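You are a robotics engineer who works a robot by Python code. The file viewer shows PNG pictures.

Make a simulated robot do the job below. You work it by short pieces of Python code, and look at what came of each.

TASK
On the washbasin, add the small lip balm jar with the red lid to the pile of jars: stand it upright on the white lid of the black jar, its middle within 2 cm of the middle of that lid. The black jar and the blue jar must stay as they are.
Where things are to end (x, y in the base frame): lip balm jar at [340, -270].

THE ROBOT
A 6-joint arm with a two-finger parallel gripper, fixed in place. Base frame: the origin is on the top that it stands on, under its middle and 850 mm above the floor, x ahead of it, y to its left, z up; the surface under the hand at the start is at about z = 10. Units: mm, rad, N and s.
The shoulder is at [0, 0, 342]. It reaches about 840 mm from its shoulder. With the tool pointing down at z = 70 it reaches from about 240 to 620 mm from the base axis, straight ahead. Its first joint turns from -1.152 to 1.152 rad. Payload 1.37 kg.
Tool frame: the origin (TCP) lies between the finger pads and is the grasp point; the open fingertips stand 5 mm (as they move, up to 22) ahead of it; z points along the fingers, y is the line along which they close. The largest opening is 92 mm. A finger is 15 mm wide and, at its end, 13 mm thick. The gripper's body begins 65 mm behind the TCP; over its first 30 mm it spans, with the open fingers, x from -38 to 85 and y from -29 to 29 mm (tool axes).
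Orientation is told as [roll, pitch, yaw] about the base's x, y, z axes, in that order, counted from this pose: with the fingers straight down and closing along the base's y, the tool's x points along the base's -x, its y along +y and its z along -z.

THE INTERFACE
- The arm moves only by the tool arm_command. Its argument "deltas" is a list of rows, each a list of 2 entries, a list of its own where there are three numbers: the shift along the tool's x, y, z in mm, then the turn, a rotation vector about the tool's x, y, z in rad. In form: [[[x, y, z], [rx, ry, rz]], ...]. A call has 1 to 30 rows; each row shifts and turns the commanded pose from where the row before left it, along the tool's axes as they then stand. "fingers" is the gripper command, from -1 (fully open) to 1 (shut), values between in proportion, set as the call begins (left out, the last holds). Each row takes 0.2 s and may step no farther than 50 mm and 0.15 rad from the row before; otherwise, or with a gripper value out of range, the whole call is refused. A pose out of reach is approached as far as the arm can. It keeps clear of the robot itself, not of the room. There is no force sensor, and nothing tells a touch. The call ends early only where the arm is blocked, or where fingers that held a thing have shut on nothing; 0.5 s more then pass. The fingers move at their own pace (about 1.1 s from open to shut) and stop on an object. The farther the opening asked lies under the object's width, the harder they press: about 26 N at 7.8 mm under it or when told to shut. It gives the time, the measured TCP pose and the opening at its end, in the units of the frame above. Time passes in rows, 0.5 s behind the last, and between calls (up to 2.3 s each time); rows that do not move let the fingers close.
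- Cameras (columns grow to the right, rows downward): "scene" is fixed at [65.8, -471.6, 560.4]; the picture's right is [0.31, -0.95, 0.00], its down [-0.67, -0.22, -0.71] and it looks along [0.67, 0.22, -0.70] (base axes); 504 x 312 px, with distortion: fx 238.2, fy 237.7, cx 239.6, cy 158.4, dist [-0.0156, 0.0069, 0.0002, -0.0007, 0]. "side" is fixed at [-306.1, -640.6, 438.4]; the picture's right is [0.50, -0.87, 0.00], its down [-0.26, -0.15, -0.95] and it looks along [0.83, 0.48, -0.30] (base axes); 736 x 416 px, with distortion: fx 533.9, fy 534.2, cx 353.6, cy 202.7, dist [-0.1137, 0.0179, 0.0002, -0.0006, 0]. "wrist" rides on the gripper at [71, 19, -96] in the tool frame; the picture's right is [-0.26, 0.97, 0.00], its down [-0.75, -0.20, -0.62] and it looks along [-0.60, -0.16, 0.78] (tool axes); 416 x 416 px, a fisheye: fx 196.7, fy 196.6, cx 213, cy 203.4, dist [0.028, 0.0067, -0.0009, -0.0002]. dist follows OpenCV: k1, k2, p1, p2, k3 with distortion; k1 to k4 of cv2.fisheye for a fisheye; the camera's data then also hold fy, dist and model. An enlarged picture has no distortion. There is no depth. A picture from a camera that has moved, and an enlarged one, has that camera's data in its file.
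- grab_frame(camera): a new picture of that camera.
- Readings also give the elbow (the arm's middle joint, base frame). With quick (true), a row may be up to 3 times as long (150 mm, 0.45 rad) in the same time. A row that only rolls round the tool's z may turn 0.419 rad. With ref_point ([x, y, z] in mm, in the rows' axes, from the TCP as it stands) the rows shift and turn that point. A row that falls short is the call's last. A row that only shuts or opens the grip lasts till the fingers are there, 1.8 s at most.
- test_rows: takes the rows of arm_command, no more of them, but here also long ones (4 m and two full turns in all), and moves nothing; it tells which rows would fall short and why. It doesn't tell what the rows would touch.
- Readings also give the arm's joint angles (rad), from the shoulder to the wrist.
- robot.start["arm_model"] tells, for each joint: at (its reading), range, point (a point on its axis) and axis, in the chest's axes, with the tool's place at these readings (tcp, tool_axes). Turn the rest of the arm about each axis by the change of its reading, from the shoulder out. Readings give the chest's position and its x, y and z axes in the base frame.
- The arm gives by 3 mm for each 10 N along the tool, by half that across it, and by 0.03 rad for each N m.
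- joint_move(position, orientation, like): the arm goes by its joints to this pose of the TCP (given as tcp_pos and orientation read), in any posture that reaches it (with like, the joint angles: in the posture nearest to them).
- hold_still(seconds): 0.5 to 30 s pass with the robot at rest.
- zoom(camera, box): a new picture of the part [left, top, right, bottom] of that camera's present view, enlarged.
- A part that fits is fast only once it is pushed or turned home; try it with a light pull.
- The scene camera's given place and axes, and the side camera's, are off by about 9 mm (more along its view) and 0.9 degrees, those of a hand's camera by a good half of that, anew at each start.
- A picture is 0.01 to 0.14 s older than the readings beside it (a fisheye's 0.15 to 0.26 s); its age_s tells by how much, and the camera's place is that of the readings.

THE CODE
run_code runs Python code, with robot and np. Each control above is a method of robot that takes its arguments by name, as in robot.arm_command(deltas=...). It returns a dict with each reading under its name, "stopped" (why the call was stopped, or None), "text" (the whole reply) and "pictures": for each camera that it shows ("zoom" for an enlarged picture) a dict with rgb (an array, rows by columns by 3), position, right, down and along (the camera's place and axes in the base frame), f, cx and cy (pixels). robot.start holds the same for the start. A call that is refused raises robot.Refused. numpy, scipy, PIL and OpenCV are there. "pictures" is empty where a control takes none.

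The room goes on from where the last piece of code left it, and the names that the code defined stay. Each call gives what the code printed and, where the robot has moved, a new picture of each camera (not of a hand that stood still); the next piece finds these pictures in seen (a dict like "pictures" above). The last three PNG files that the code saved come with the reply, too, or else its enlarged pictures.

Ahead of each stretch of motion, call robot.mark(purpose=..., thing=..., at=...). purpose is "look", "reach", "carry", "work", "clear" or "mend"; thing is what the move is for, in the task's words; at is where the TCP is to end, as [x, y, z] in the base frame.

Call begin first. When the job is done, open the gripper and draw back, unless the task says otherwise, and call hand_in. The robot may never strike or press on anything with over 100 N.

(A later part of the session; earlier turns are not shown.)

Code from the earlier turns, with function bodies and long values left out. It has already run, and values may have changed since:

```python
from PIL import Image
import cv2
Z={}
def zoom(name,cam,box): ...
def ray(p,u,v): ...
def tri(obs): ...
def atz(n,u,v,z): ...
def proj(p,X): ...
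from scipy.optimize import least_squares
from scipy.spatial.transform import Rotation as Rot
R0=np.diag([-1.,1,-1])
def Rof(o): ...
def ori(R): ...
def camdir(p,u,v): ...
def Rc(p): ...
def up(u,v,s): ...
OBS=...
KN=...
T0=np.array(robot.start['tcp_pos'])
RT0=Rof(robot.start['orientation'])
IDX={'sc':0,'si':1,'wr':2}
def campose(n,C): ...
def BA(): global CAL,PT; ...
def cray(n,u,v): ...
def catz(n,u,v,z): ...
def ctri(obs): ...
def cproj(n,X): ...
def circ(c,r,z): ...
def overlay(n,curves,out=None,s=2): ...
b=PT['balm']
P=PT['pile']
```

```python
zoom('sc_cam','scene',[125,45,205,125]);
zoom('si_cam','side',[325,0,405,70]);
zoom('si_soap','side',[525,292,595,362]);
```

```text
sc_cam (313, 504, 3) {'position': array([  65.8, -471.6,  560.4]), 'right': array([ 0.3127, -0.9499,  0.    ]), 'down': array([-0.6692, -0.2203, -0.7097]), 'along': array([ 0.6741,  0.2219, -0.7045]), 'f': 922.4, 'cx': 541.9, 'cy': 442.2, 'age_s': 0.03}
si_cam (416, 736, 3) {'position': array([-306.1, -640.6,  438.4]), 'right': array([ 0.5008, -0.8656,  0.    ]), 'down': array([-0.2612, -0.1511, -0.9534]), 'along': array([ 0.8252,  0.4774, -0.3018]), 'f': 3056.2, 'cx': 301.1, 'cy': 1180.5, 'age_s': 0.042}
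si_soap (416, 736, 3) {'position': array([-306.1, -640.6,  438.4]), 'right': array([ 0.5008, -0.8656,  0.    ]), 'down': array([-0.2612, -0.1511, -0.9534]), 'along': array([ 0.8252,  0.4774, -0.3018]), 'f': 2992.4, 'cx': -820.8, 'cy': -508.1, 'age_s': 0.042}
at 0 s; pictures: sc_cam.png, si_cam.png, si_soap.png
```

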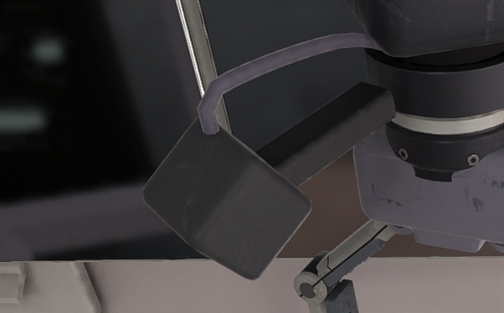

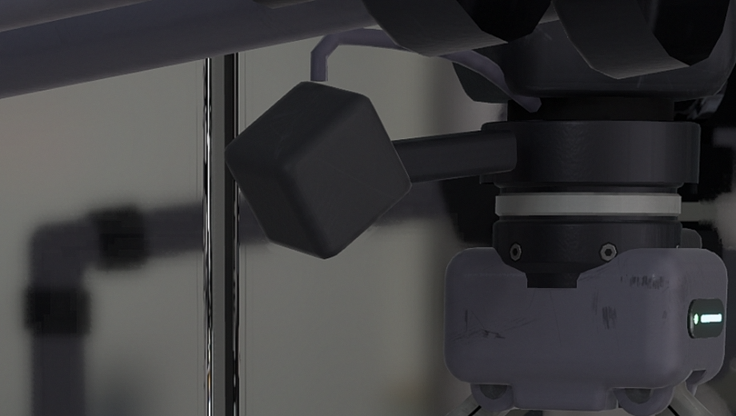

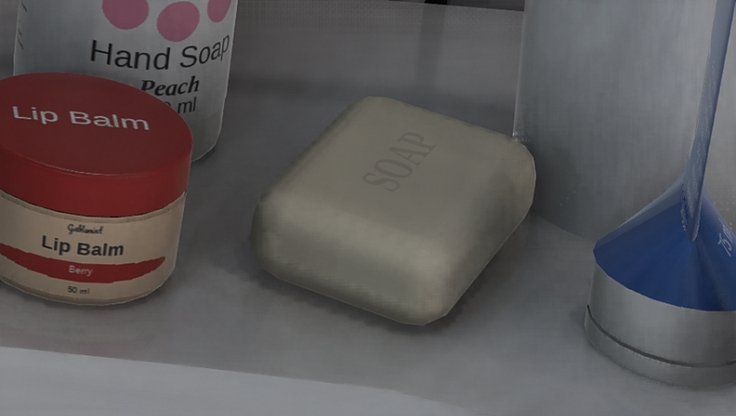

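```python
lf=ctri([('sc_tap',244,175),('si_tap',366,171),('wr_tap',149,193)]);lb=ctri([('sc_tap',236,44),('si_tap',376,53),('wr_tap',275,364)])
sp=ctri([('sc_tap',245,255),('si_tap',356,320),('wr_tap',115,108)])
print(lf,lb,sp)
cc=ctri([('sc_cam',227,200),('si_cam',318,168)]);cct=RT0.T@(cc[0]-T0);print(cc,cct)
print('cable',RT0.T@(ctri([('sc_cam',216,84),('si_cam',333,38)])[0]-T0))
Rct=RT0.T@Rc(Z['wr0'])
def boxedges(c,R,h,n=12):
    out=[]
    for ax in range(3):
        for s1 in(-1,1):
            for s2 in(-1,1):
                q=np.zeros((n,3));q[:,ax]=np.linspace(-1,1,n);q[:,(ax+1)%3]=s1;q[:,(ax+2)%3]=s2;out.append(q*h)
    return np.concatenate(out)@R.T+c
overlay('si_cam',[boxedges(cc[0],Rc(Z['wr0']),np.array([13,13,13]))])
Rs=Rot.from_euler('z',np.radians(-11.5)).as_matrix();cs=np.array([461.5,-572.5,22.5]);hs=np.array([42,27,12.5])
pm=PT['pump']
overlay('sc_balm',[boxedges(cs,Rs,hs,20),circ(pm,28,10),circ(pm,28,95)])
overlay('wr_b2',[boxedges(cs,Rs,hs,20),circ(pm,28,10),circ(pm,28,95)])
```

```text
(array([ 310.4, -414.1,  109.4]), [0.3, 0.3, 0.4]) (array([ 393.2, -385.6,  109.1]), [0.1, 0.2, 0.3]) (array([ 283.7, -423.4,   75.5]), [0.8, 0.4, 0.6])
(array([ 226.4, -338.7,  449.6]), [0.2, 0.2]) [  79.48956022   19.6        -110.47954479]
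cable [  73.06606342   19.9        -133.97313304]
at 0 s; pictures: o_si_cam.png, o_sc_balm.png, o_wr_b2.png
```

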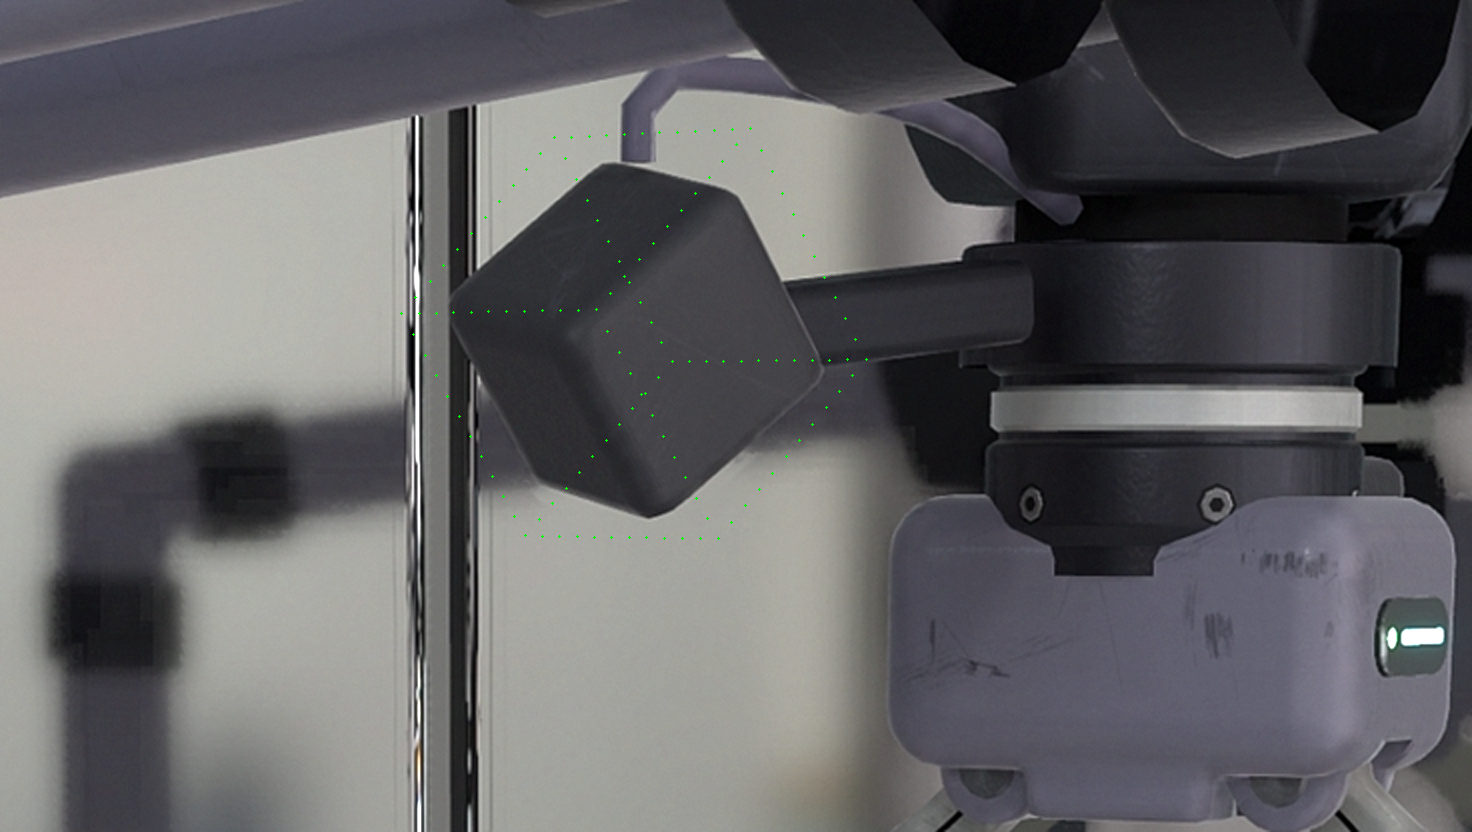

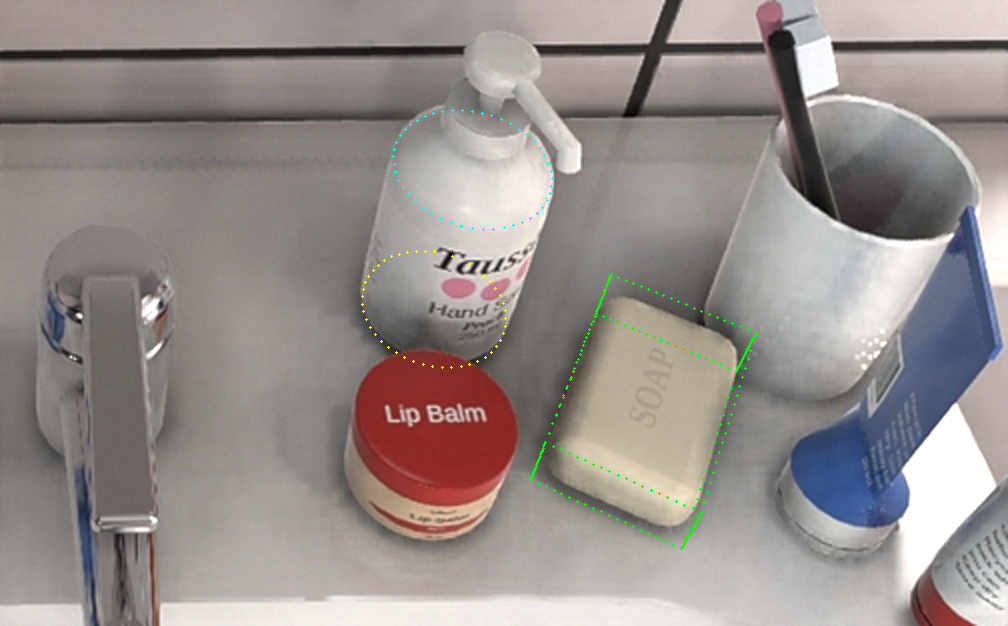

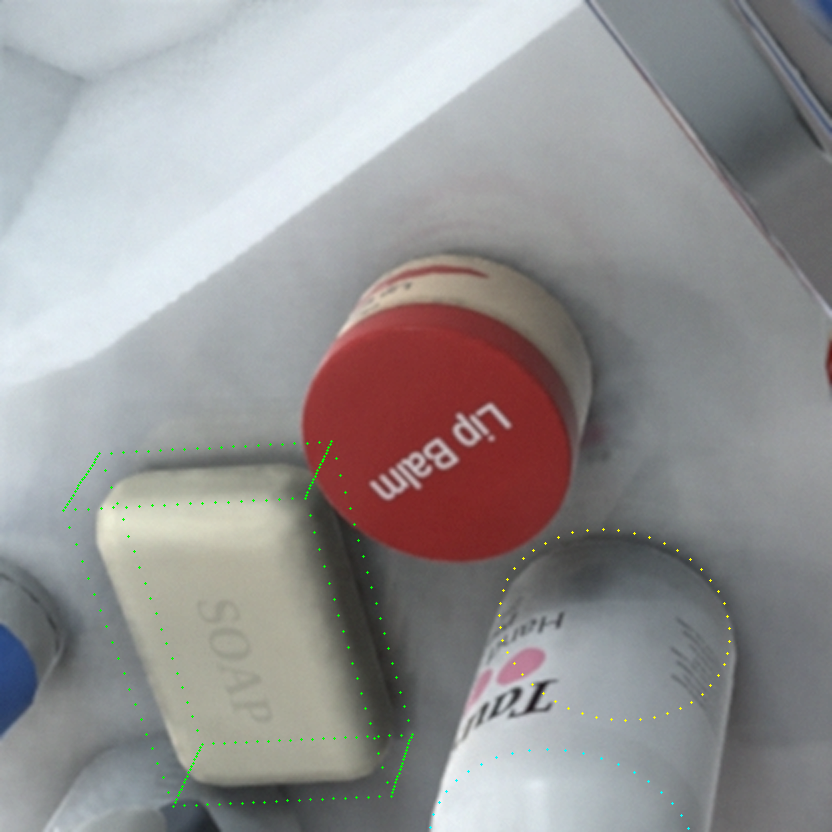

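```python
b=PT['balm'].copy();P=PT['pile'].copy()
nW=np.array([.947,.322,0]);tW=np.array([.322,-.947,0]);RW=np.stack([nW,-tW,[0,0,1]],1)
def sdbox(X,c,R,h,r=0):
    q=np.abs((X-c)@R)-(np.array(h)-r);return np.linalg.norm(np.maximum(q,0),axis=-1)+np.minimum(q.max(-1),0)-r
def sdcap(X,a,b_,r):
    a=np.array(a,float);d=np.array(b_,float)-a;t=np.clip((X-a)@d/(d@d),0,1);return np.linalg.norm(X-a-t[:,None]*d,axis=1)-r
def sdcyl(X,c,r,z0,z1):
    q=np.stack([np.hypot(X[:,0]-c[0],X[:,1]-c[1])-r,np.abs(X[:,2]-(z0+z1)/2)-(z1-z0)/2],1);return np.linalg.norm(np.maximum(q,0),axis=1)+np.minimum(q.max(1),0)
OBST=dict(soap=lambda X:sdbox(X,cs,Rs,hs,8),
 tap=lambda X:np.min([sdbox(X,(lf[0]+lb[0])/2-[0,0,3],RW,[46,10,4]),sdcap(X,sp[0]-[0,0,3],[393,-386,65],13),sdcyl(X,[393,-386],25,10,106),sdcyl(X,sp[0],13,50,75)],0),
 bottle=lambda X:np.min([sdcyl(X,pm,28,10,115),sdcyl(X,pm,13,10,153),sdcap(X,pm-[0,0,5],[458,-519,144],6)],0),
 mirror=lambda X:sdbox(X,nW*353+tW*500+[0,0,742],RW,[100,900,400]),
 pile=lambda X:sdcyl(X,P,41,10,P[2]),top=lambda X:X[:,2]-10)
def handpts(w):
    ky=w/2+9.4;ext=np.sqrt(53**2-(ky-16.5)**2)-36
    g=np.array([[x,s*(w/2+y),z+ext,0] for s in(-1,1) for x in(-7.5,0,7.5) for y in(0,6.5,13) for z in np.linspace(-28,5,8)])
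    k=np.array([[x,s*(16.5+(ky-16.5)*f),-69.4+(36+ext)*f,7] for s in(-1,1) for x in(-4,4) for f in np.linspace(0,1,6)])
    bd=boxedges(np.array([0,0,-80]),np.eye(3),np.array([38,29,15]),7);bd=np.c_[bd,np.zeros(len(bd))]
    c=np.array([[79.5,19.6,-110.5,20],[50,12,-112,8],[73,20,-134,3],[0,0,-110,30],[0,0,-150,40],[0,0,-194,62]])
    return np.concatenate([g,k,bd,c])
def Rg(yaw,tilt): return Rof([0,-np.radians(tilt),np.radians(yaw)])
def clear(T,R,w):
    H=handpts(w);X=T+H[:,:3]@R.T
    return {k:round(float((f(X)-H[:,3]).min()),1) for k,f in OBST.items()}
for tilt in(15,20,25,30):
  for yaw in(0,-5,-10,-15,-20):
    R=Rg(yaw,tilt);T=np.array([b[0],b[1],33])-R[:,2]*5
    wc=T-194*R[:,2]
    print(tilt,yaw,T.round(0),clear(T,R,68),round(np.linalg.norm(wc-[0,0,342])))
```

```text
15 0 [ 414. -499.   38.] {'soap': -1.2, 'tap': 36.6, 'bottle': 25.9, 'mirror': 73.6, 'pile': 145.8, 'top': 11.7} 628
15 -5 [ 414. -498.   38.] {'soap': 2.7, 'tap': 27.6, 'bottle': 27.6, 'mirror': 72.8, 'pile': 138.7, 'top': 11.7} 625
15 -10 [ 414. -498.   38.] {'soap': 6.7, 'tap': 19.2, 'bottle': 26.3, 'mirror': 71.8, 'pile': 129.4, 'top': 11.7} 622
15 -15 [ 414. -498.   38.] {'soap': 10.7, 'tap': 11.7, 'bottle': 24.6, 'mirror': 70.7, 'pile': 120.3, 'top': 11.7} 619
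15 -20 [ 414. -498.   38.] {'soap': 14.2, 'tap': 5.9, 'bottle': 22.1, 'mirror': 69.4, 'pile': 111.5, 'top': 11.7} 616
20 0 [ 414. -499.   38.] {'soap': -1.8, 'tap': 35.9, 'bottle': 34.7, 'mirror': 86.4, 'pile': 145.1, 'top': 11.4} 620
20 -5 [ 414. -498.   38.] {'soap': 2.1, 'tap': 25.8, 'bottle': 34.5, 'mirror': 85.2, 'pile': 139.2, 'top': 11.4} 615
20 -10 [ 414. -498.   38.] {'soap': 6.1, 'tap': 15.9, 'bottle': 33.1, 'mirror': 83.8, 'pile': 129.2, 'top': 11.4} 611
20 -15 [ 414. -498.   38.] {'soap': 10.1, 'tap': 6.3, 'bottle': 31.4, 'mirror': 82.1, 'pile': 119.3, 'top': 11.4} 607
20 -20 [ 414. -498.   38.] {'soap': 13.6, 'tap': -2.2, 'bottle': 28.9, 'mirror': 80.3, 'pile': 109.7, 'top': 11.4} 604
25 0 [ 414. -499.   38.] {'soap': -2.3, 'tap': 31.8, 'bottle': 42.1, 'mirror': 100.8, 'pile': 144.4, 'top': 11.1} 612
25 -5 [ 414. -498.   38.] {'soap': 1.6, 'tap': 23.6, 'bottle': 39.1, 'mirror': 99.2, 'pile': 139.5, 'top': 11.1} 607
25 -10 [ 414. -498.   38.] {'soap': 5.6, 'tap': 16.0, 'bottle': 36.0, 'mirror': 97.2, 'pile': 129.4, 'top': 11.1} 601
25 -15 [ 414. -498.   38.] {'soap': 9.6, 'tap': 5.4, 'bottle': 32.9, 'mirror': 95.0, 'pile': 118.8, 'top': 11.1} 596
25 -20 [ 414. -498.   38.] {'soap': 13.1, 'tap': -5.1, 'bottle': 29.8, 'mirror': 92.6, 'pile': 108.5, 'top': 11.1} 592
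30 0 [ 413. -499.   37.] {'soap': -2.6, 'tap': 26.5, 'bottle': 41.8, 'mirror': 116.2, 'pile': 143.5, 'top': 10.9} 606
30 -5 [ 413. -498.   37.] {'soap': 1.2, 'tap': 16.8, 'bottle': 38.7, 'mirror': 114.2, 'pile': 135.7, 'top': 10.9} 599
30 -10 [ 413. -498.   37.] {'soap': 5.2, 'tap': 8.1, 'bottle': 35.6, 'mirror': 111.8, 'pile': 127.9, 'top': 10.9} 593
30 -15 [ 413. -498.   37.] {'soap': 9.2, 'tap': 1.3, 'bottle': 32.4, 'mirror': 109.0, 'pile': 118.6, 'top': 10.9} 587
30 -20 [ 413. -498.   37.] {'soap': 12.7, 'tap': -4.1, 'bottle': 29.4, 'mirror': 106.0, 'pile': 107.7, 'top': 10.9} 582
at 0 s; pictures: none, as the robot has not moved
```

```python
from scipy.special import comb
def bez(cp,s):
    cp=np.array(cp,float);n=len(cp)-1
    return sum(comb(n,i)*np.outer((1-s)**(n-i)*s**i,cp[i]) for i in range(n+1))
def path(cp,Ra,Rb,N,r0=0,r1=1):
    u=np.linspace(0,1,400);X=bez(cp,u);L=np.r_[0,np.cumsum(np.linalg.norm(np.diff(X,axis=0),axis=1))];L/=L[-1]
    t=np.arange(1,N+1)/N;s=t*t*(3-2*t)
    Xs=np.stack([np.interp(s,L,X[:,i]) for i in range(3)],1)
    rv=Rot.from_matrix(Ra.T@Rb).as_rotvec()
    f=np.clip((s-r0)/(r1-r0),0,1)
    if r0>0 or r1<1: f=f*f*(3-2*f)
    return [(x,Ra@Rot.from_rotvec(rv*q).as_matrix()) for x,q in zip(Xs,f)]
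def rows(T,R,ps):
    out=[]
    for x,Rn in ps:
        out.append([(R.T@(x-T)).round(3).tolist(),Rot.from_matrix(R.T@Rn).as_rotvec().round(5).tolist()]);T,R=x,Rn
    return out
def minclear(ps,w):
    c=[clear(x,R,w) for x,R in ps];return {k:min(q[k] for q in c) for k in c[0]}
RG=Rg(-11,23);TG=np.array([b[0],b[1],33])-RG[:,2]*5
app=np.array([-.25,-.03,1]);app/=np.linalg.norm(app)
TP=TG+app*65
p1=path([T0,TP+app*90,TP],RT0,RG,12);p2=path([TP,TG],RG,RG,6)
print(TG,TP,minclear(p1,92),minclear(p2,68),clear(T0,RT0,92))
print(robot.test_rows(deltas=rows(T0,RT0,p1+p2))['text'])
```

```text
[ 413.72250971 -498.17387071   37.60252427] [ 397.96436671 -500.06484787  100.63509628] {'soap': 71.3, 'tap': 29.3, 'bottle': 55.6, 'mirror': 17.8, 'pile': 122.8, 'top': 83.1} {'soap': 6.6, 'tap': 13.6, 'bottle': 35.6, 'mirror': 60.3, 'pile': 127.2, 'top': 11.2} {'soap': 345.9, 'tap': 224.0, 'bottle': 253.6, 'mirror': 16.9, 'pile': 214.9, 'top': 324.2}
every row is in reach
at 0 s; pictures: scene, wrist, side
```

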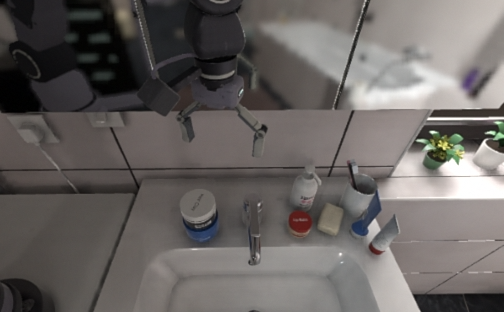

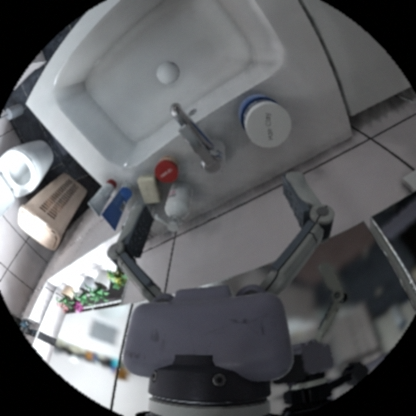

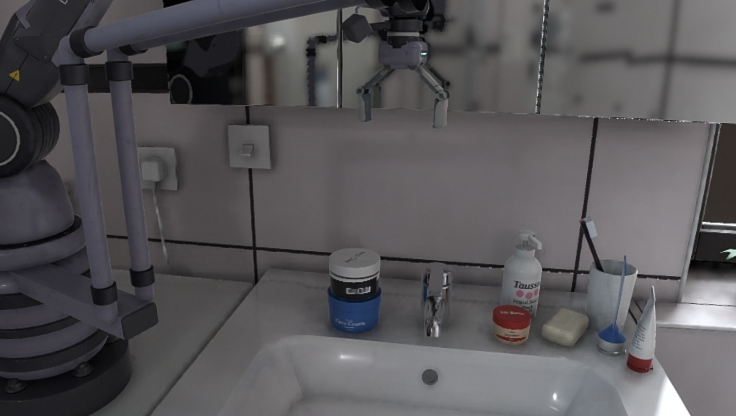

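```python
robot.mark(purpose='reach',thing='lip balm jar',at=TG.round(1).tolist())
r=robot.arm_command(deltas=rows(T0,RT0,p1),fingers=-0.5)
print(r['text']);r1=r
```

```text
time: 2.9
tcp_pos: [398.5, -501.6, 98.8]
orientation: [-0.006, -0.399, -0.19]
grip_width: 68.9
joint angles: [0.981, 1.227, 0.0, 1.035, 0.471, 0.642, -1.136]
elbow: [192.1, -288.2, 434.4]
joints allow a turn about the tool's z of: [4.014, -1.745]
chest position: [0.7, 0.5, 341.1]
chest axes: [[1.0, 0.0, 0.0], [0.0, 1.0, 0.0], [0.0, 0.0, 1.0]]
at 3 s; pictures: scene, wrist, side
```

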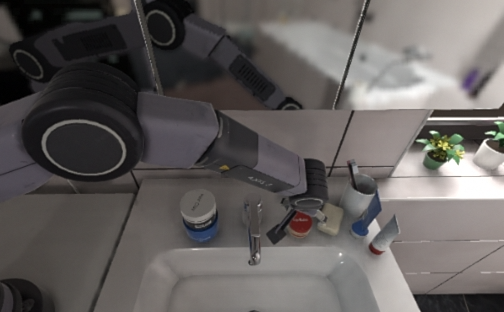

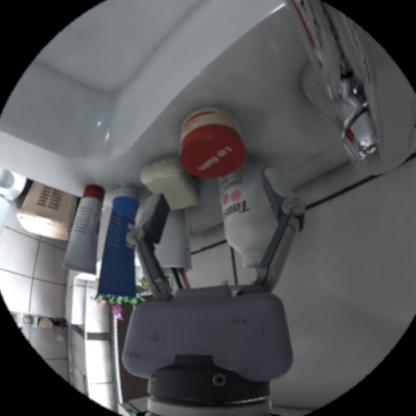

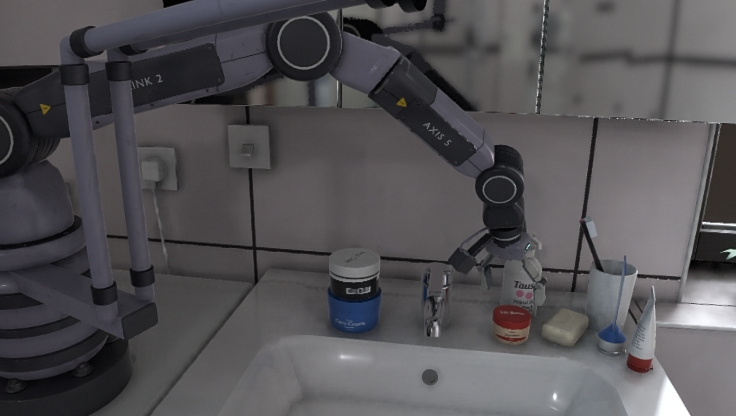

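```python
zoom('wr_p1','wrist',[130,85,300,255]);
zoom('si_p1','side',[430,225,570,355]);
overlay('wr_p1',[circ(b,27.2,b[2]),circ(b,27,10),boxedges(cs,Rs,hs,20)])
T1=np.array(r1['tcp_pos']);R1=Rof(r1['orientation'])
overlay('si_p1',[circ(b,27.2,b[2]),T1+handpts(69)[:,:3]@R1.T])
```

```text
wr_p1 (416, 416, 3) {'position': array([ 303.1, -462. ,  159.2]), 'right': array([0.4206, 0.9019, 0.0977]), 'down': array([ 0.4052, -0.2832,  0.8693]), 'along': array([ 0.8117, -0.3261, -0.4846]), 'f': 399.4, 'cx': 202.2, 'cy': 296.1, 'age_s': 0.185}
si_p1 (416, 736, 3) {'position': array([-306.1, -640.6,  438.4]), 'right': array([ 0.5008, -0.8656,  0.    ]), 'down': array([-0.2612, -0.1511, -0.9534]), 'along': array([ 0.8252,  0.4774, -0.3018]), 'f': 1653.6, 'cx': -95.9, 'cy': -69.3, 'age_s': 0.031}
at 3 s; pictures: si_p1.png, o_wr_p1.png, o_si_p1.png
```

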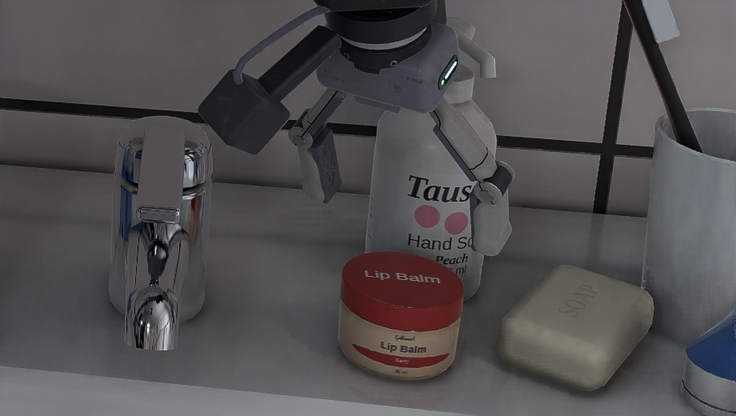

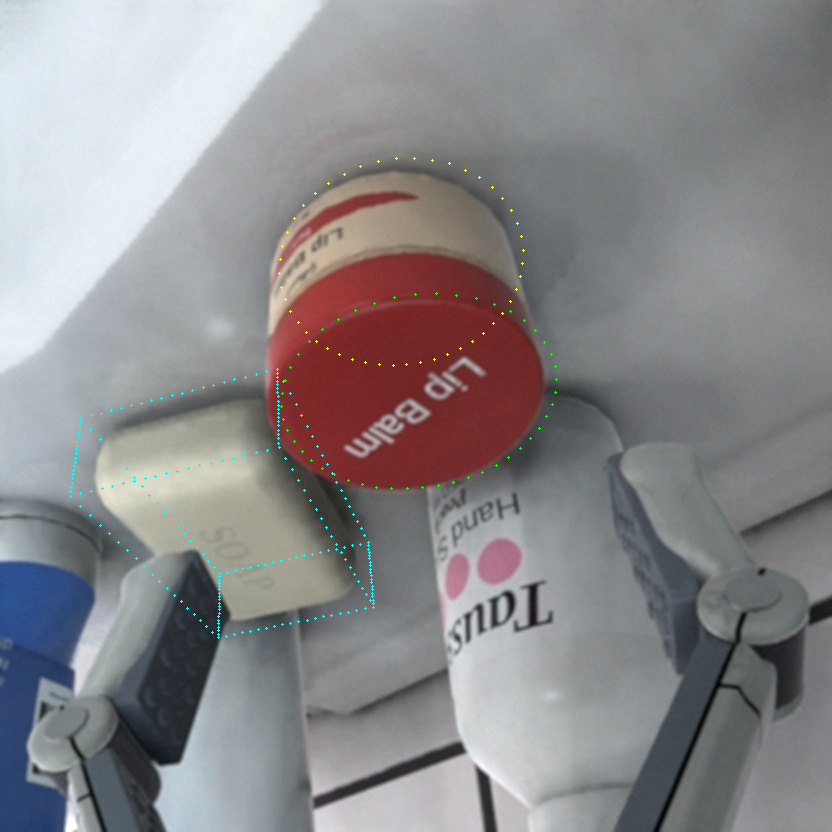

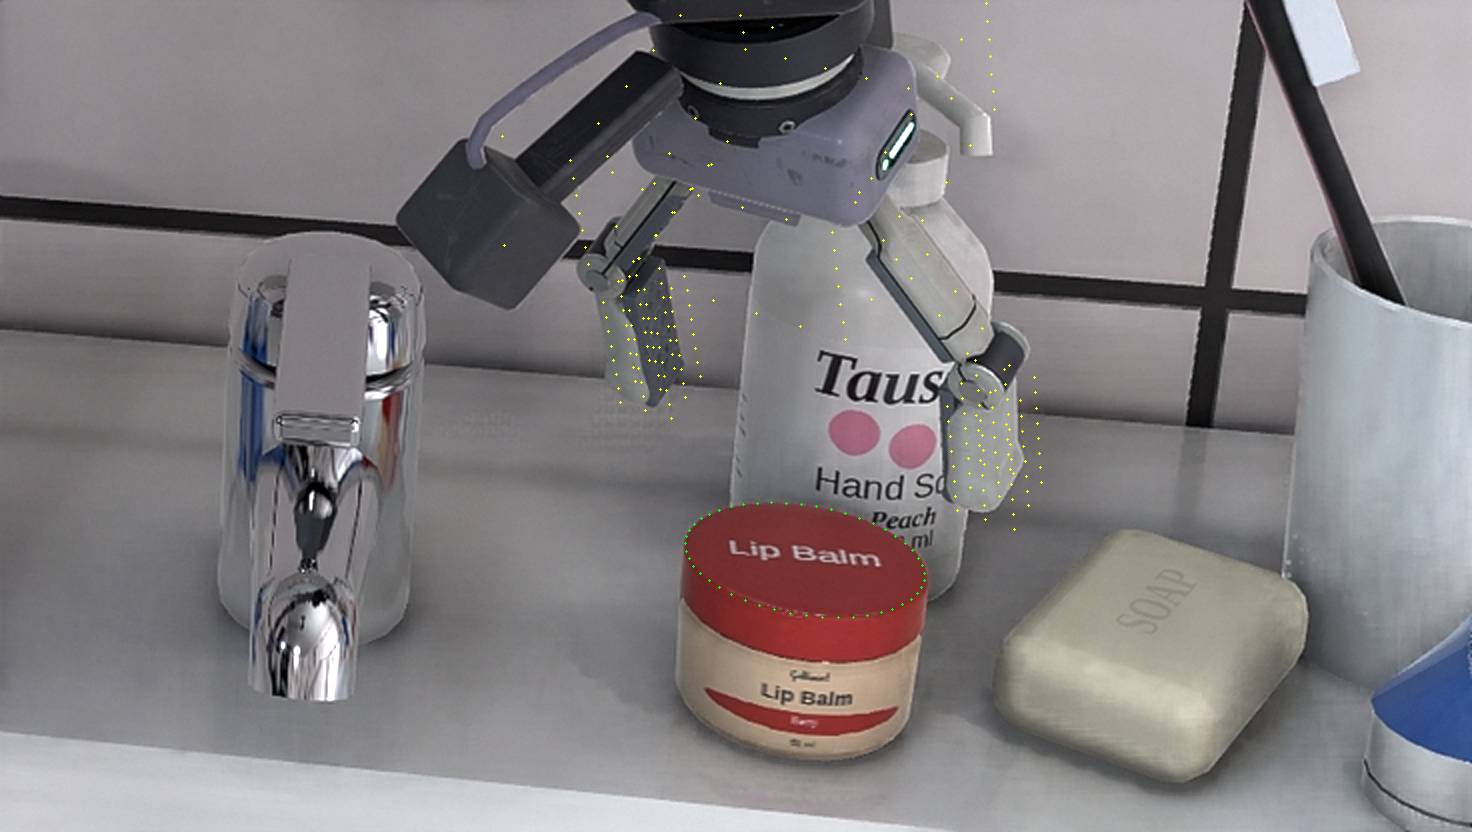

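```python
print(T1+R1@np.array([71,19,-96]), r1['pictures'].get('wrist',{}).get('position'))
OBS['balm'].append(('wr_p1',202.5,193.5))
OBS['soap'].append(('wr_p1',117,280))
OBS['k1p']=[('wr_p1',372,296),('si_p1',298,134)]
OBS['k1m']=[('wr_p1',31,361),('si_p1',486,192)]
print(cproj('wr_p1',b))
BA()
print([R1.T@(PT[k]-T1) for k in('k1p','k1m')])
b=PT['balm'].copy();P=PT['pile'].copy()
overlay('wr_p1',[circ(b,27.2,b[2]),circ(b,27,10)])
```

```text
[ 301.3710212  -462.98578145  159.56926528] None
[209.36520492 202.38003643]
balm [ 415.1 -500.6   43.4] [0.4, 1.9, 0.3, 0.5]
pile [ 339.8 -271.6  116.4] [0.4, 0.4, 0.2]
pileH [ 364.9 -276.2  116.3] [0.3, 0.2, 0.1]
soap [ 459.4 -574.4   33.8] [1.6, 1.8, 0.4, 1.2]
pump [ 490.9 -495.   148.6] [1.1, 0.2, 0.6]
cross1 [434.2   8.5  41.6] [0.4, 0.9, 0.1]
cross2 [ 627.1 -564.3   41.7] [0.3, 0.2, 0.2]
seam2 [ 439.  -503.5  341.5] [0.2, 1.1, 0.4]
seam1 [ 352.8 -240.5  341.3] [0.5, 0.0]
corner [441.7 -18.1  -1.1] [1.1, 0.5, 0.7]
k1p [ 380.3 -454.7  122.9] [0.1, 0.9]
k1m [ 374.6 -539.9  117.8] [0.0, 0.1]
kp [ 298.3 -302.3  372.4] [0.2, 0.3, 0.2]
km [ 298.3 -414.3  372.4] [0.1, 0.2, 0.2]
t1 [ 298.5 -312.3  334.2] [0.4, 1.2]
t2 [ 313.5 -312.3  334.2] [0.5, 1.2]
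[[-3.4077 -0.731   9.7541  0.0184 -0.0121  0.004 ]
 [-1.655  -1.6447 -7.6731 -0.0004  0.0054  0.003 ]
 [ 1.6088 -1.3241 -2.6766  0.0109 -0.004  -0.0061]] [  7.70246031  56.00098221 -33.20175612]
[2.9 1.2 2.7 2.2 1.1 2.3 2.3 1.1 2.3]
[array([ 15.23012865,  42.42075474, -32.83555054]), array([  7.59141035, -42.22911456, -23.61586989])]
at 3 s; pictures: o_wr_p1.png
```

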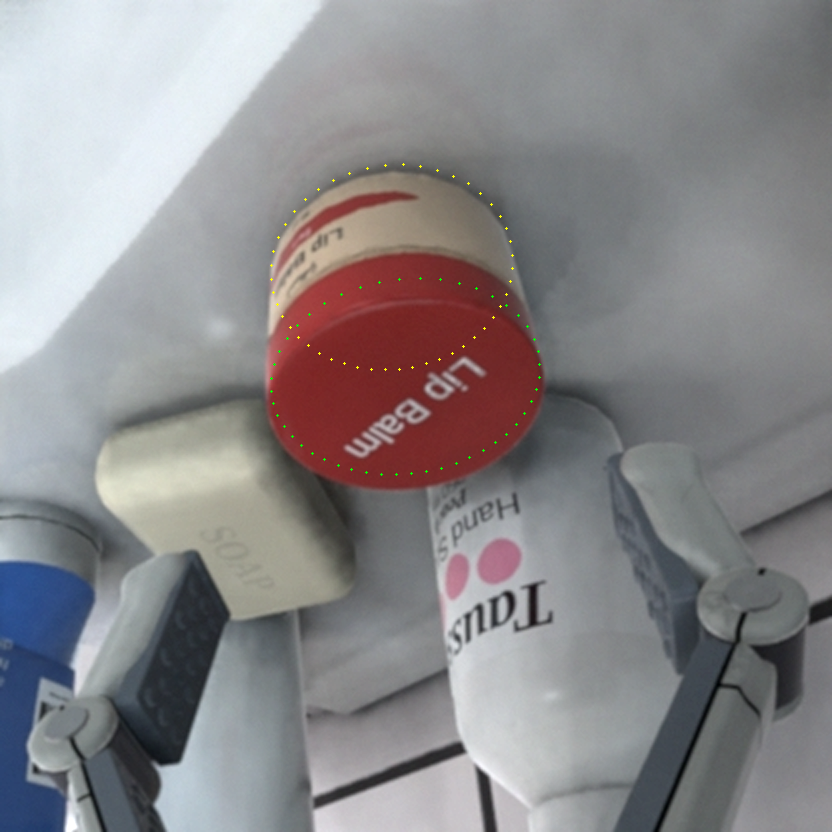

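```python
camT=RT0.T@(Z['wr0']['position']-T0)
def toolpose(p):
    R=Rc(p)@Rct.T;return p['position']-R@camT,R
T1b,R1b=toolpose(Z['wr_p1']);print(T1b,ori(R1b),TP,ori(RG))
OBS['balm'][-1]=('wr_p1',202.6,204)
OBS.pop('k1p');OBS.pop('k1m')
KN['k1p']=[('wr_p1',372,296),('si_p1',298,134)];KN['k1m']=[('wr_p1',31,361),('si_p1',486,192)]
def BA():
    global CAL,PT
    names=list(OBS)
    dirs={k:[(o[0],camdir(Z[o[0]],o[1],o[2])) for o in v] for k,v in {**OBS,**KN}.items()}
    def tri0(k):
        A=np.zeros((3,3));b=np.zeros(3)
        for n,d in dirs[k]:
            o,R=campose(n,np.zeros((3,6)));d=R@d;M=np.eye(3)-np.outer(d,d);A+=M;b+=M@o
        return np.linalg.solve(A,b)
    x0=np.concatenate([np.zeros(18),[8,56,-35,44,-25],np.zeros(3)]+[tri0(k) for k in names])
    def pts(x):
        P=dict(zip(names,x[26:].reshape(-1,3)));a,b,c,b1,c1=x[18:23]
        for k,v in dict(kp=[a,b,c],km=[a,-b,c],t1=[7.5,46,5],t2=[-7.5,46,5]).items(): P[k]=T0+RT0@np.array(v)
        for k,v in dict(k1p=[a,b1,c1],k1m=[a,-b1,c1]).items(): P[k]=T1b+x[23:26]+R1b@np.array(v)
        return P
    def res(x,verb=False):
        C=x[:18].reshape(3,6);P=pts(x);r=[];cp={}
        for k,v in dirs.items():
            ee=[]
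            for n,d in v:
                if n not in cp: cp[n]=campose(n,C)
                o,R=cp[n]
                if n=='wr_p1': o=o+x[23:26]
                w=R.T@(P[k]-o);L=np.linalg.norm(w);e=w-d*L
                s=np.hypot(.4,L*.0012)
                if k in('t1','t2','seam1','corner','soap'): s*=2
                r.append(e/s);ee.append(round(float(np.linalg.norm(e)),1))
            if verb: print(k,P[k].round(1),ee)
        r.append((C/np.array([[5,5,8,.009,.009,.009]]*2+[[3,3,4,.005,.005,.005]])).ravel())
        r.append([(x[18]-8.5)/1.5,(x[19]-x[21]-11.6)/.4]);r.append(x[23:26]/1.0)
        r.append([(P['cross1'][2]-P['cross2'][2])/1,(P['seam1'][2]-P['seam2'][2])/1.5])
        return np.concatenate(r)
    s=least_squares(res,x0,x_scale='jac',loss='soft_l1');res(s.x,True)
    CAL=s.x[:18].reshape(3,6);PT=pts(s.x);print(CAL.round(4),s.x[18:26])
BA()
b=PT['balm'].copy();P=PT['pile'].copy()
overlay('wr_p1',[circ(b,27.2,b[2]),circ(b,26,b[2]-38)])
```

```text
[ 399.93889217 -499.82493667   98.6878266 ] [-0.00427235 -0.39781133 -0.18948792] [ 397.96436671 -500.06484787  100.63509628] [-0.         -0.40142573 -0.19198622]
balm [ 416.6 -500.9   46.5] [0.5, 0.3, 0.6, 0.4]
pile [ 340.9 -271.8  116.8] [0.4, 0.4, 0.2]
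pileH [ 366.1 -276.3  116.8] [0.2, 0.2, 0.1]
soap [ 462.  -575.6   33.7] [1.1, 1.3, 0.6, 0.4]
pump [ 493.  -495.4  149.6] [1.1, 0.1, 0.5]
cross1 [435.    7.7  42.9] [0.5, 0.7, 0.1]
cross2 [ 630.7 -565.1   43. ] [0.2, 0.3, 0.2]
seam2 [ 439.8 -503.7  342.9] [0.3, 1.3, 0.5]
seam1 [ 351.6 -240.8  342.5] [0.9, 0.1]
corner [442.9 -18.7   0.2] [1.1, 0.4, 0.6]
kp [ 298.  -302.2  372.8] [0.1, 0.2, 0.3]
km [ 298.  -414.4  372.8] [0.1, 0.2, 0.2]
t1 [ 298.5 -312.3  334.2] [0.5, 0.8]
t2 [ 313.5 -312.3  334.2] [0.8, 0.6]
k1p [ 391.8 -452.4  117.6] [0.6, 2.0]
k1m [ 375.  -539.6  118. ] [0.3, 1.1]
[[-3.7931  0.8662  8.9292  0.0241 -0.0105  0.001 ]
 [-3.0111  0.6947 -7.9638  0.0034  0.0076  0.0007]
 [ 1.8278 -2.0428 -3.4367  0.004  -0.0036 -0.0075]] [  7.9917916   56.1245354  -33.64181551  44.43257568 -24.05925733
  -0.16643761   0.57137849   0.03740178]
at 3 s; pictures: o_wr_p1.png
```

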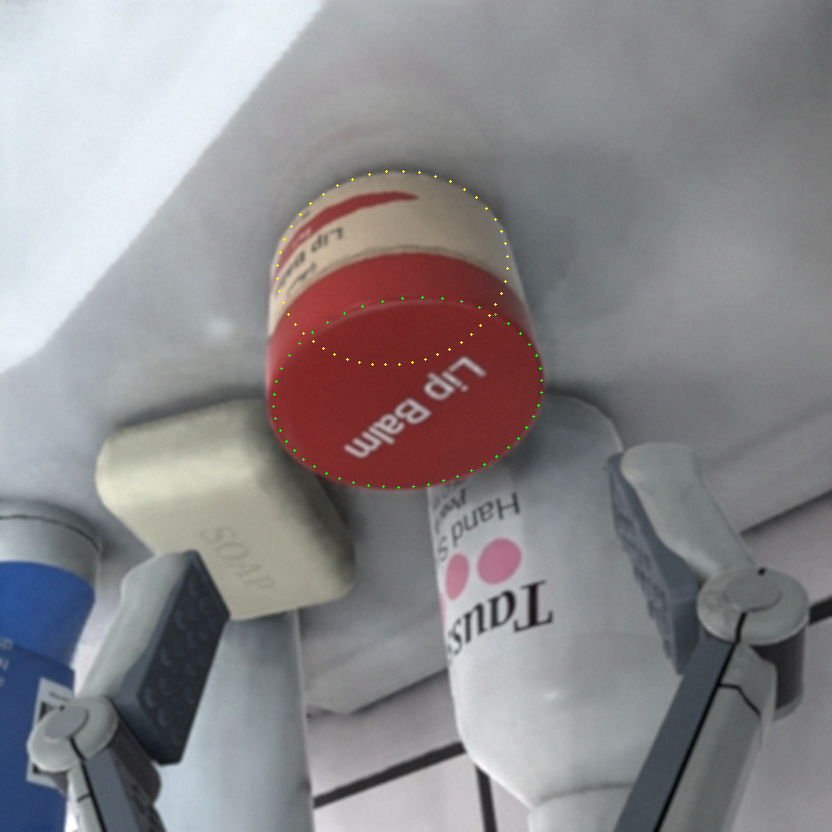

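```python
TG=np.array([b[0],b[1],31.5])-RG[:,2]*5
Tn=(T1+T1b)/2
cs=cs+[1,-2.5,-1.5]
p2=path([Tn,TG],RG,RG,6);print(TG,minclear(p2,69))
robot.mark(purpose='reach',thing='lip balm jar',at=TG.round(1).tolist())
r=robot.arm_command(deltas=rows(Tn,RG,p2));print(r['text']);r2=r
zoom('wr_p2','wrist',[120,110,320,310]);
zoom('si_p2','side',[430,245,580,365]);
```

```text
[ 414.70103952 -500.57709402   36.10252427] {'soap': 6.7, 'tap': 15.8, 'bottle': 33.9, 'mirror': 60.5, 'pile': 129.9, 'top': 9.9}
time: 4.5
tcp_pos: [412.8, -500.0, 36.5]
orientation: [-0.006, -0.399, -0.191]
grip_width: 68.9
joint angles: [0.96, 1.391, 0.0, 0.888, 0.476, 0.62, -1.126]
elbow: [201.9, -292.3, 376.8]
joints allow a turn about the tool's z of: [4.014, -1.745]
chest position: [0.7, 0.5, 341.1]
chest axes: [[1.0, 0.0, 0.0], [0.0, 1.0, 0.0], [0.0, 0.0, 1.0]]
wr_p2 (416, 416, 3) {'position': array([ 317.3, -461. ,   97.3]), 'right': array([0.4217, 0.9013, 0.0993]), 'down': array([ 0.4047, -0.2851,  0.8689]), 'along': array([ 0.8114, -0.3262, -0.485 ]), 'f': 338.1, 'cx': 190.4, 'cy': 191.4, 'age_s': 0.163}
si_p2 (416, 736, 3) {'position': array([-306.1, -640.6,  438.4]), 'right': array([ 0.5008, -0.8656,  0.    ]), 'down': array([-0.2612, -0.1511, -0.9534]), 'along': array([ 0.8252,  0.4774, -0.3018]), 'f': 1775.4, 'cx': -148.6, 'cy': -141.1, 'age_s': 0.043}
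at 4 s; pictures: scene, wrist, side, wr_p2.png, si_p2.png
```

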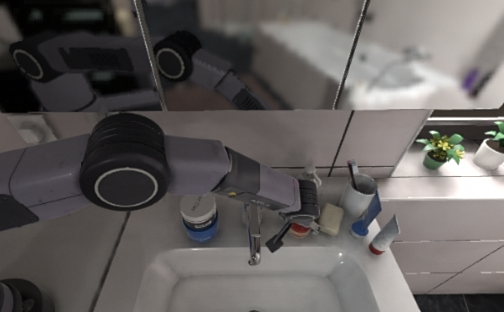

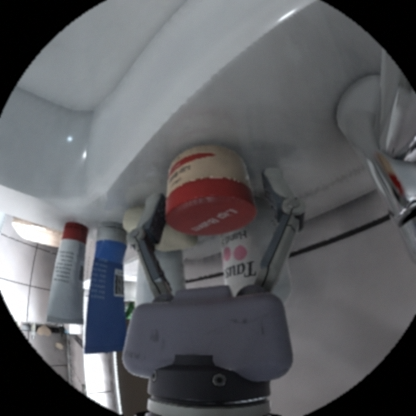

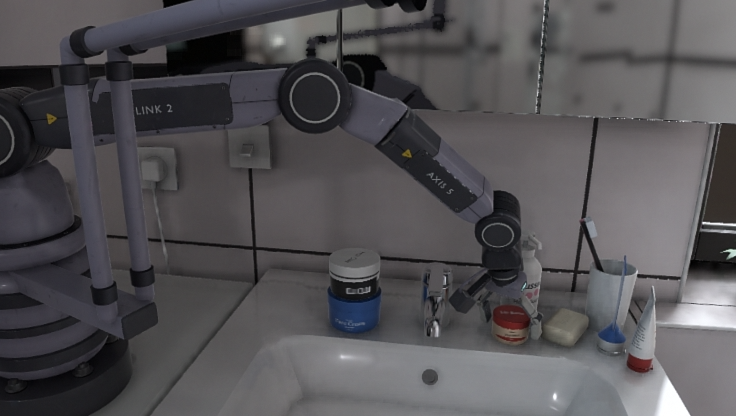

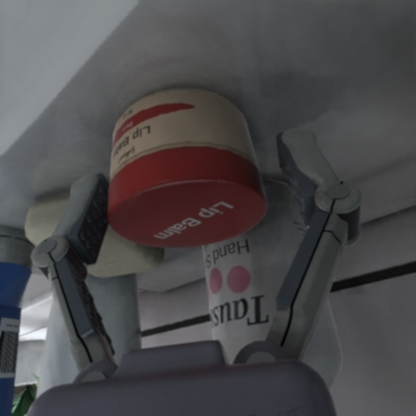

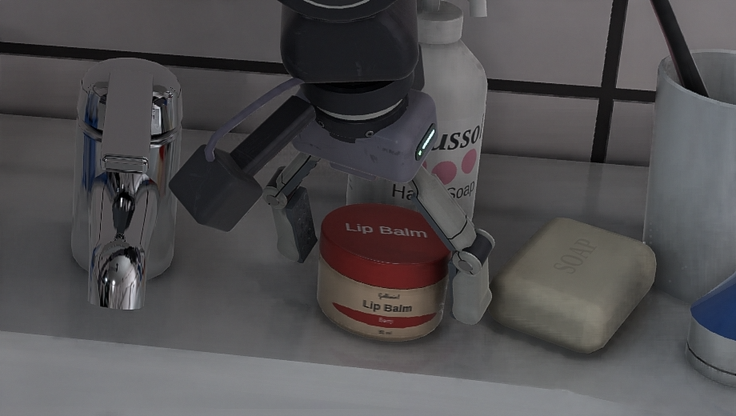

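```python
print(toolpose(Z['wr_p2'])[0])
r=robot.arm_command(deltas=[[[0,0,0],[0,0,0]]],fingers=1);print(r['text']);r3=r
zoom('wr_p3','wrist',[120,110,320,310]);
zoom('si_p3','side',[430,245,580,365]);
T3,R3=toolpose(Z['wr_p3']);print(T3,ori(R3))
overlay('wr_p3',[circ(b,27.2,b[2]),circ(b,26,b[2]-38)])
overlay('si_p3',[circ(b,27.2,b[2]),circ(b,26,b[2]-38)])
```

```text
[ 414.10586436 -498.83662558   36.74230528]
time: 5.7
tcp_pos: [413.0, -500.1, 36.7]
orientation: [-0.004, -0.401, -0.191]
grip_width: 54.8
joint angles: [0.96, 1.393, 0.0, 0.887, 0.478, 0.621, -1.127]
elbow: [204.3, -294.7, 376.6]
joints allow a turn about the tool's z of: [4.014, -1.745]
chest position: [0.7, 0.5, 341.1]
chest axes: [[1.0, 0.0, 0.0], [0.0, 1.0, 0.0], [0.0, 0.0, 1.0]]
wr_p3 (416, 416, 3) {'position': array([ 317.4, -461.2,   97.4]), 'right': array([0.4214, 0.9013, 0.1004]), 'down': array([ 0.4038, -0.2856,  0.8691]), 'along': array([ 0.812 , -0.3257, -0.4844]), 'f': 338.1, 'cx': 190.4, 'cy': 191.4, 'age_s': 0.159}
si_p3 (416, 736, 3) {'position': array([-306.1, -640.6,  438.4]), 'right': array([ 0.5008, -0.8656,  0.    ]), 'down': array([-0.2612, -0.1511, -0.9534]), 'along': array([ 0.8252,  0.4774, -0.3018]), 'f': 1775.4, 'cx': -148.6, 'cy': -141.1, 'age_s': 0.038}
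[ 414.27825373 -498.97380168   36.91889666] [-0.00147728 -0.39858814 -0.19153199]
at 6 s; pictures: scene, wrist, side, si_p3.png, o_wr_p3.png, o_si_p3.png
```

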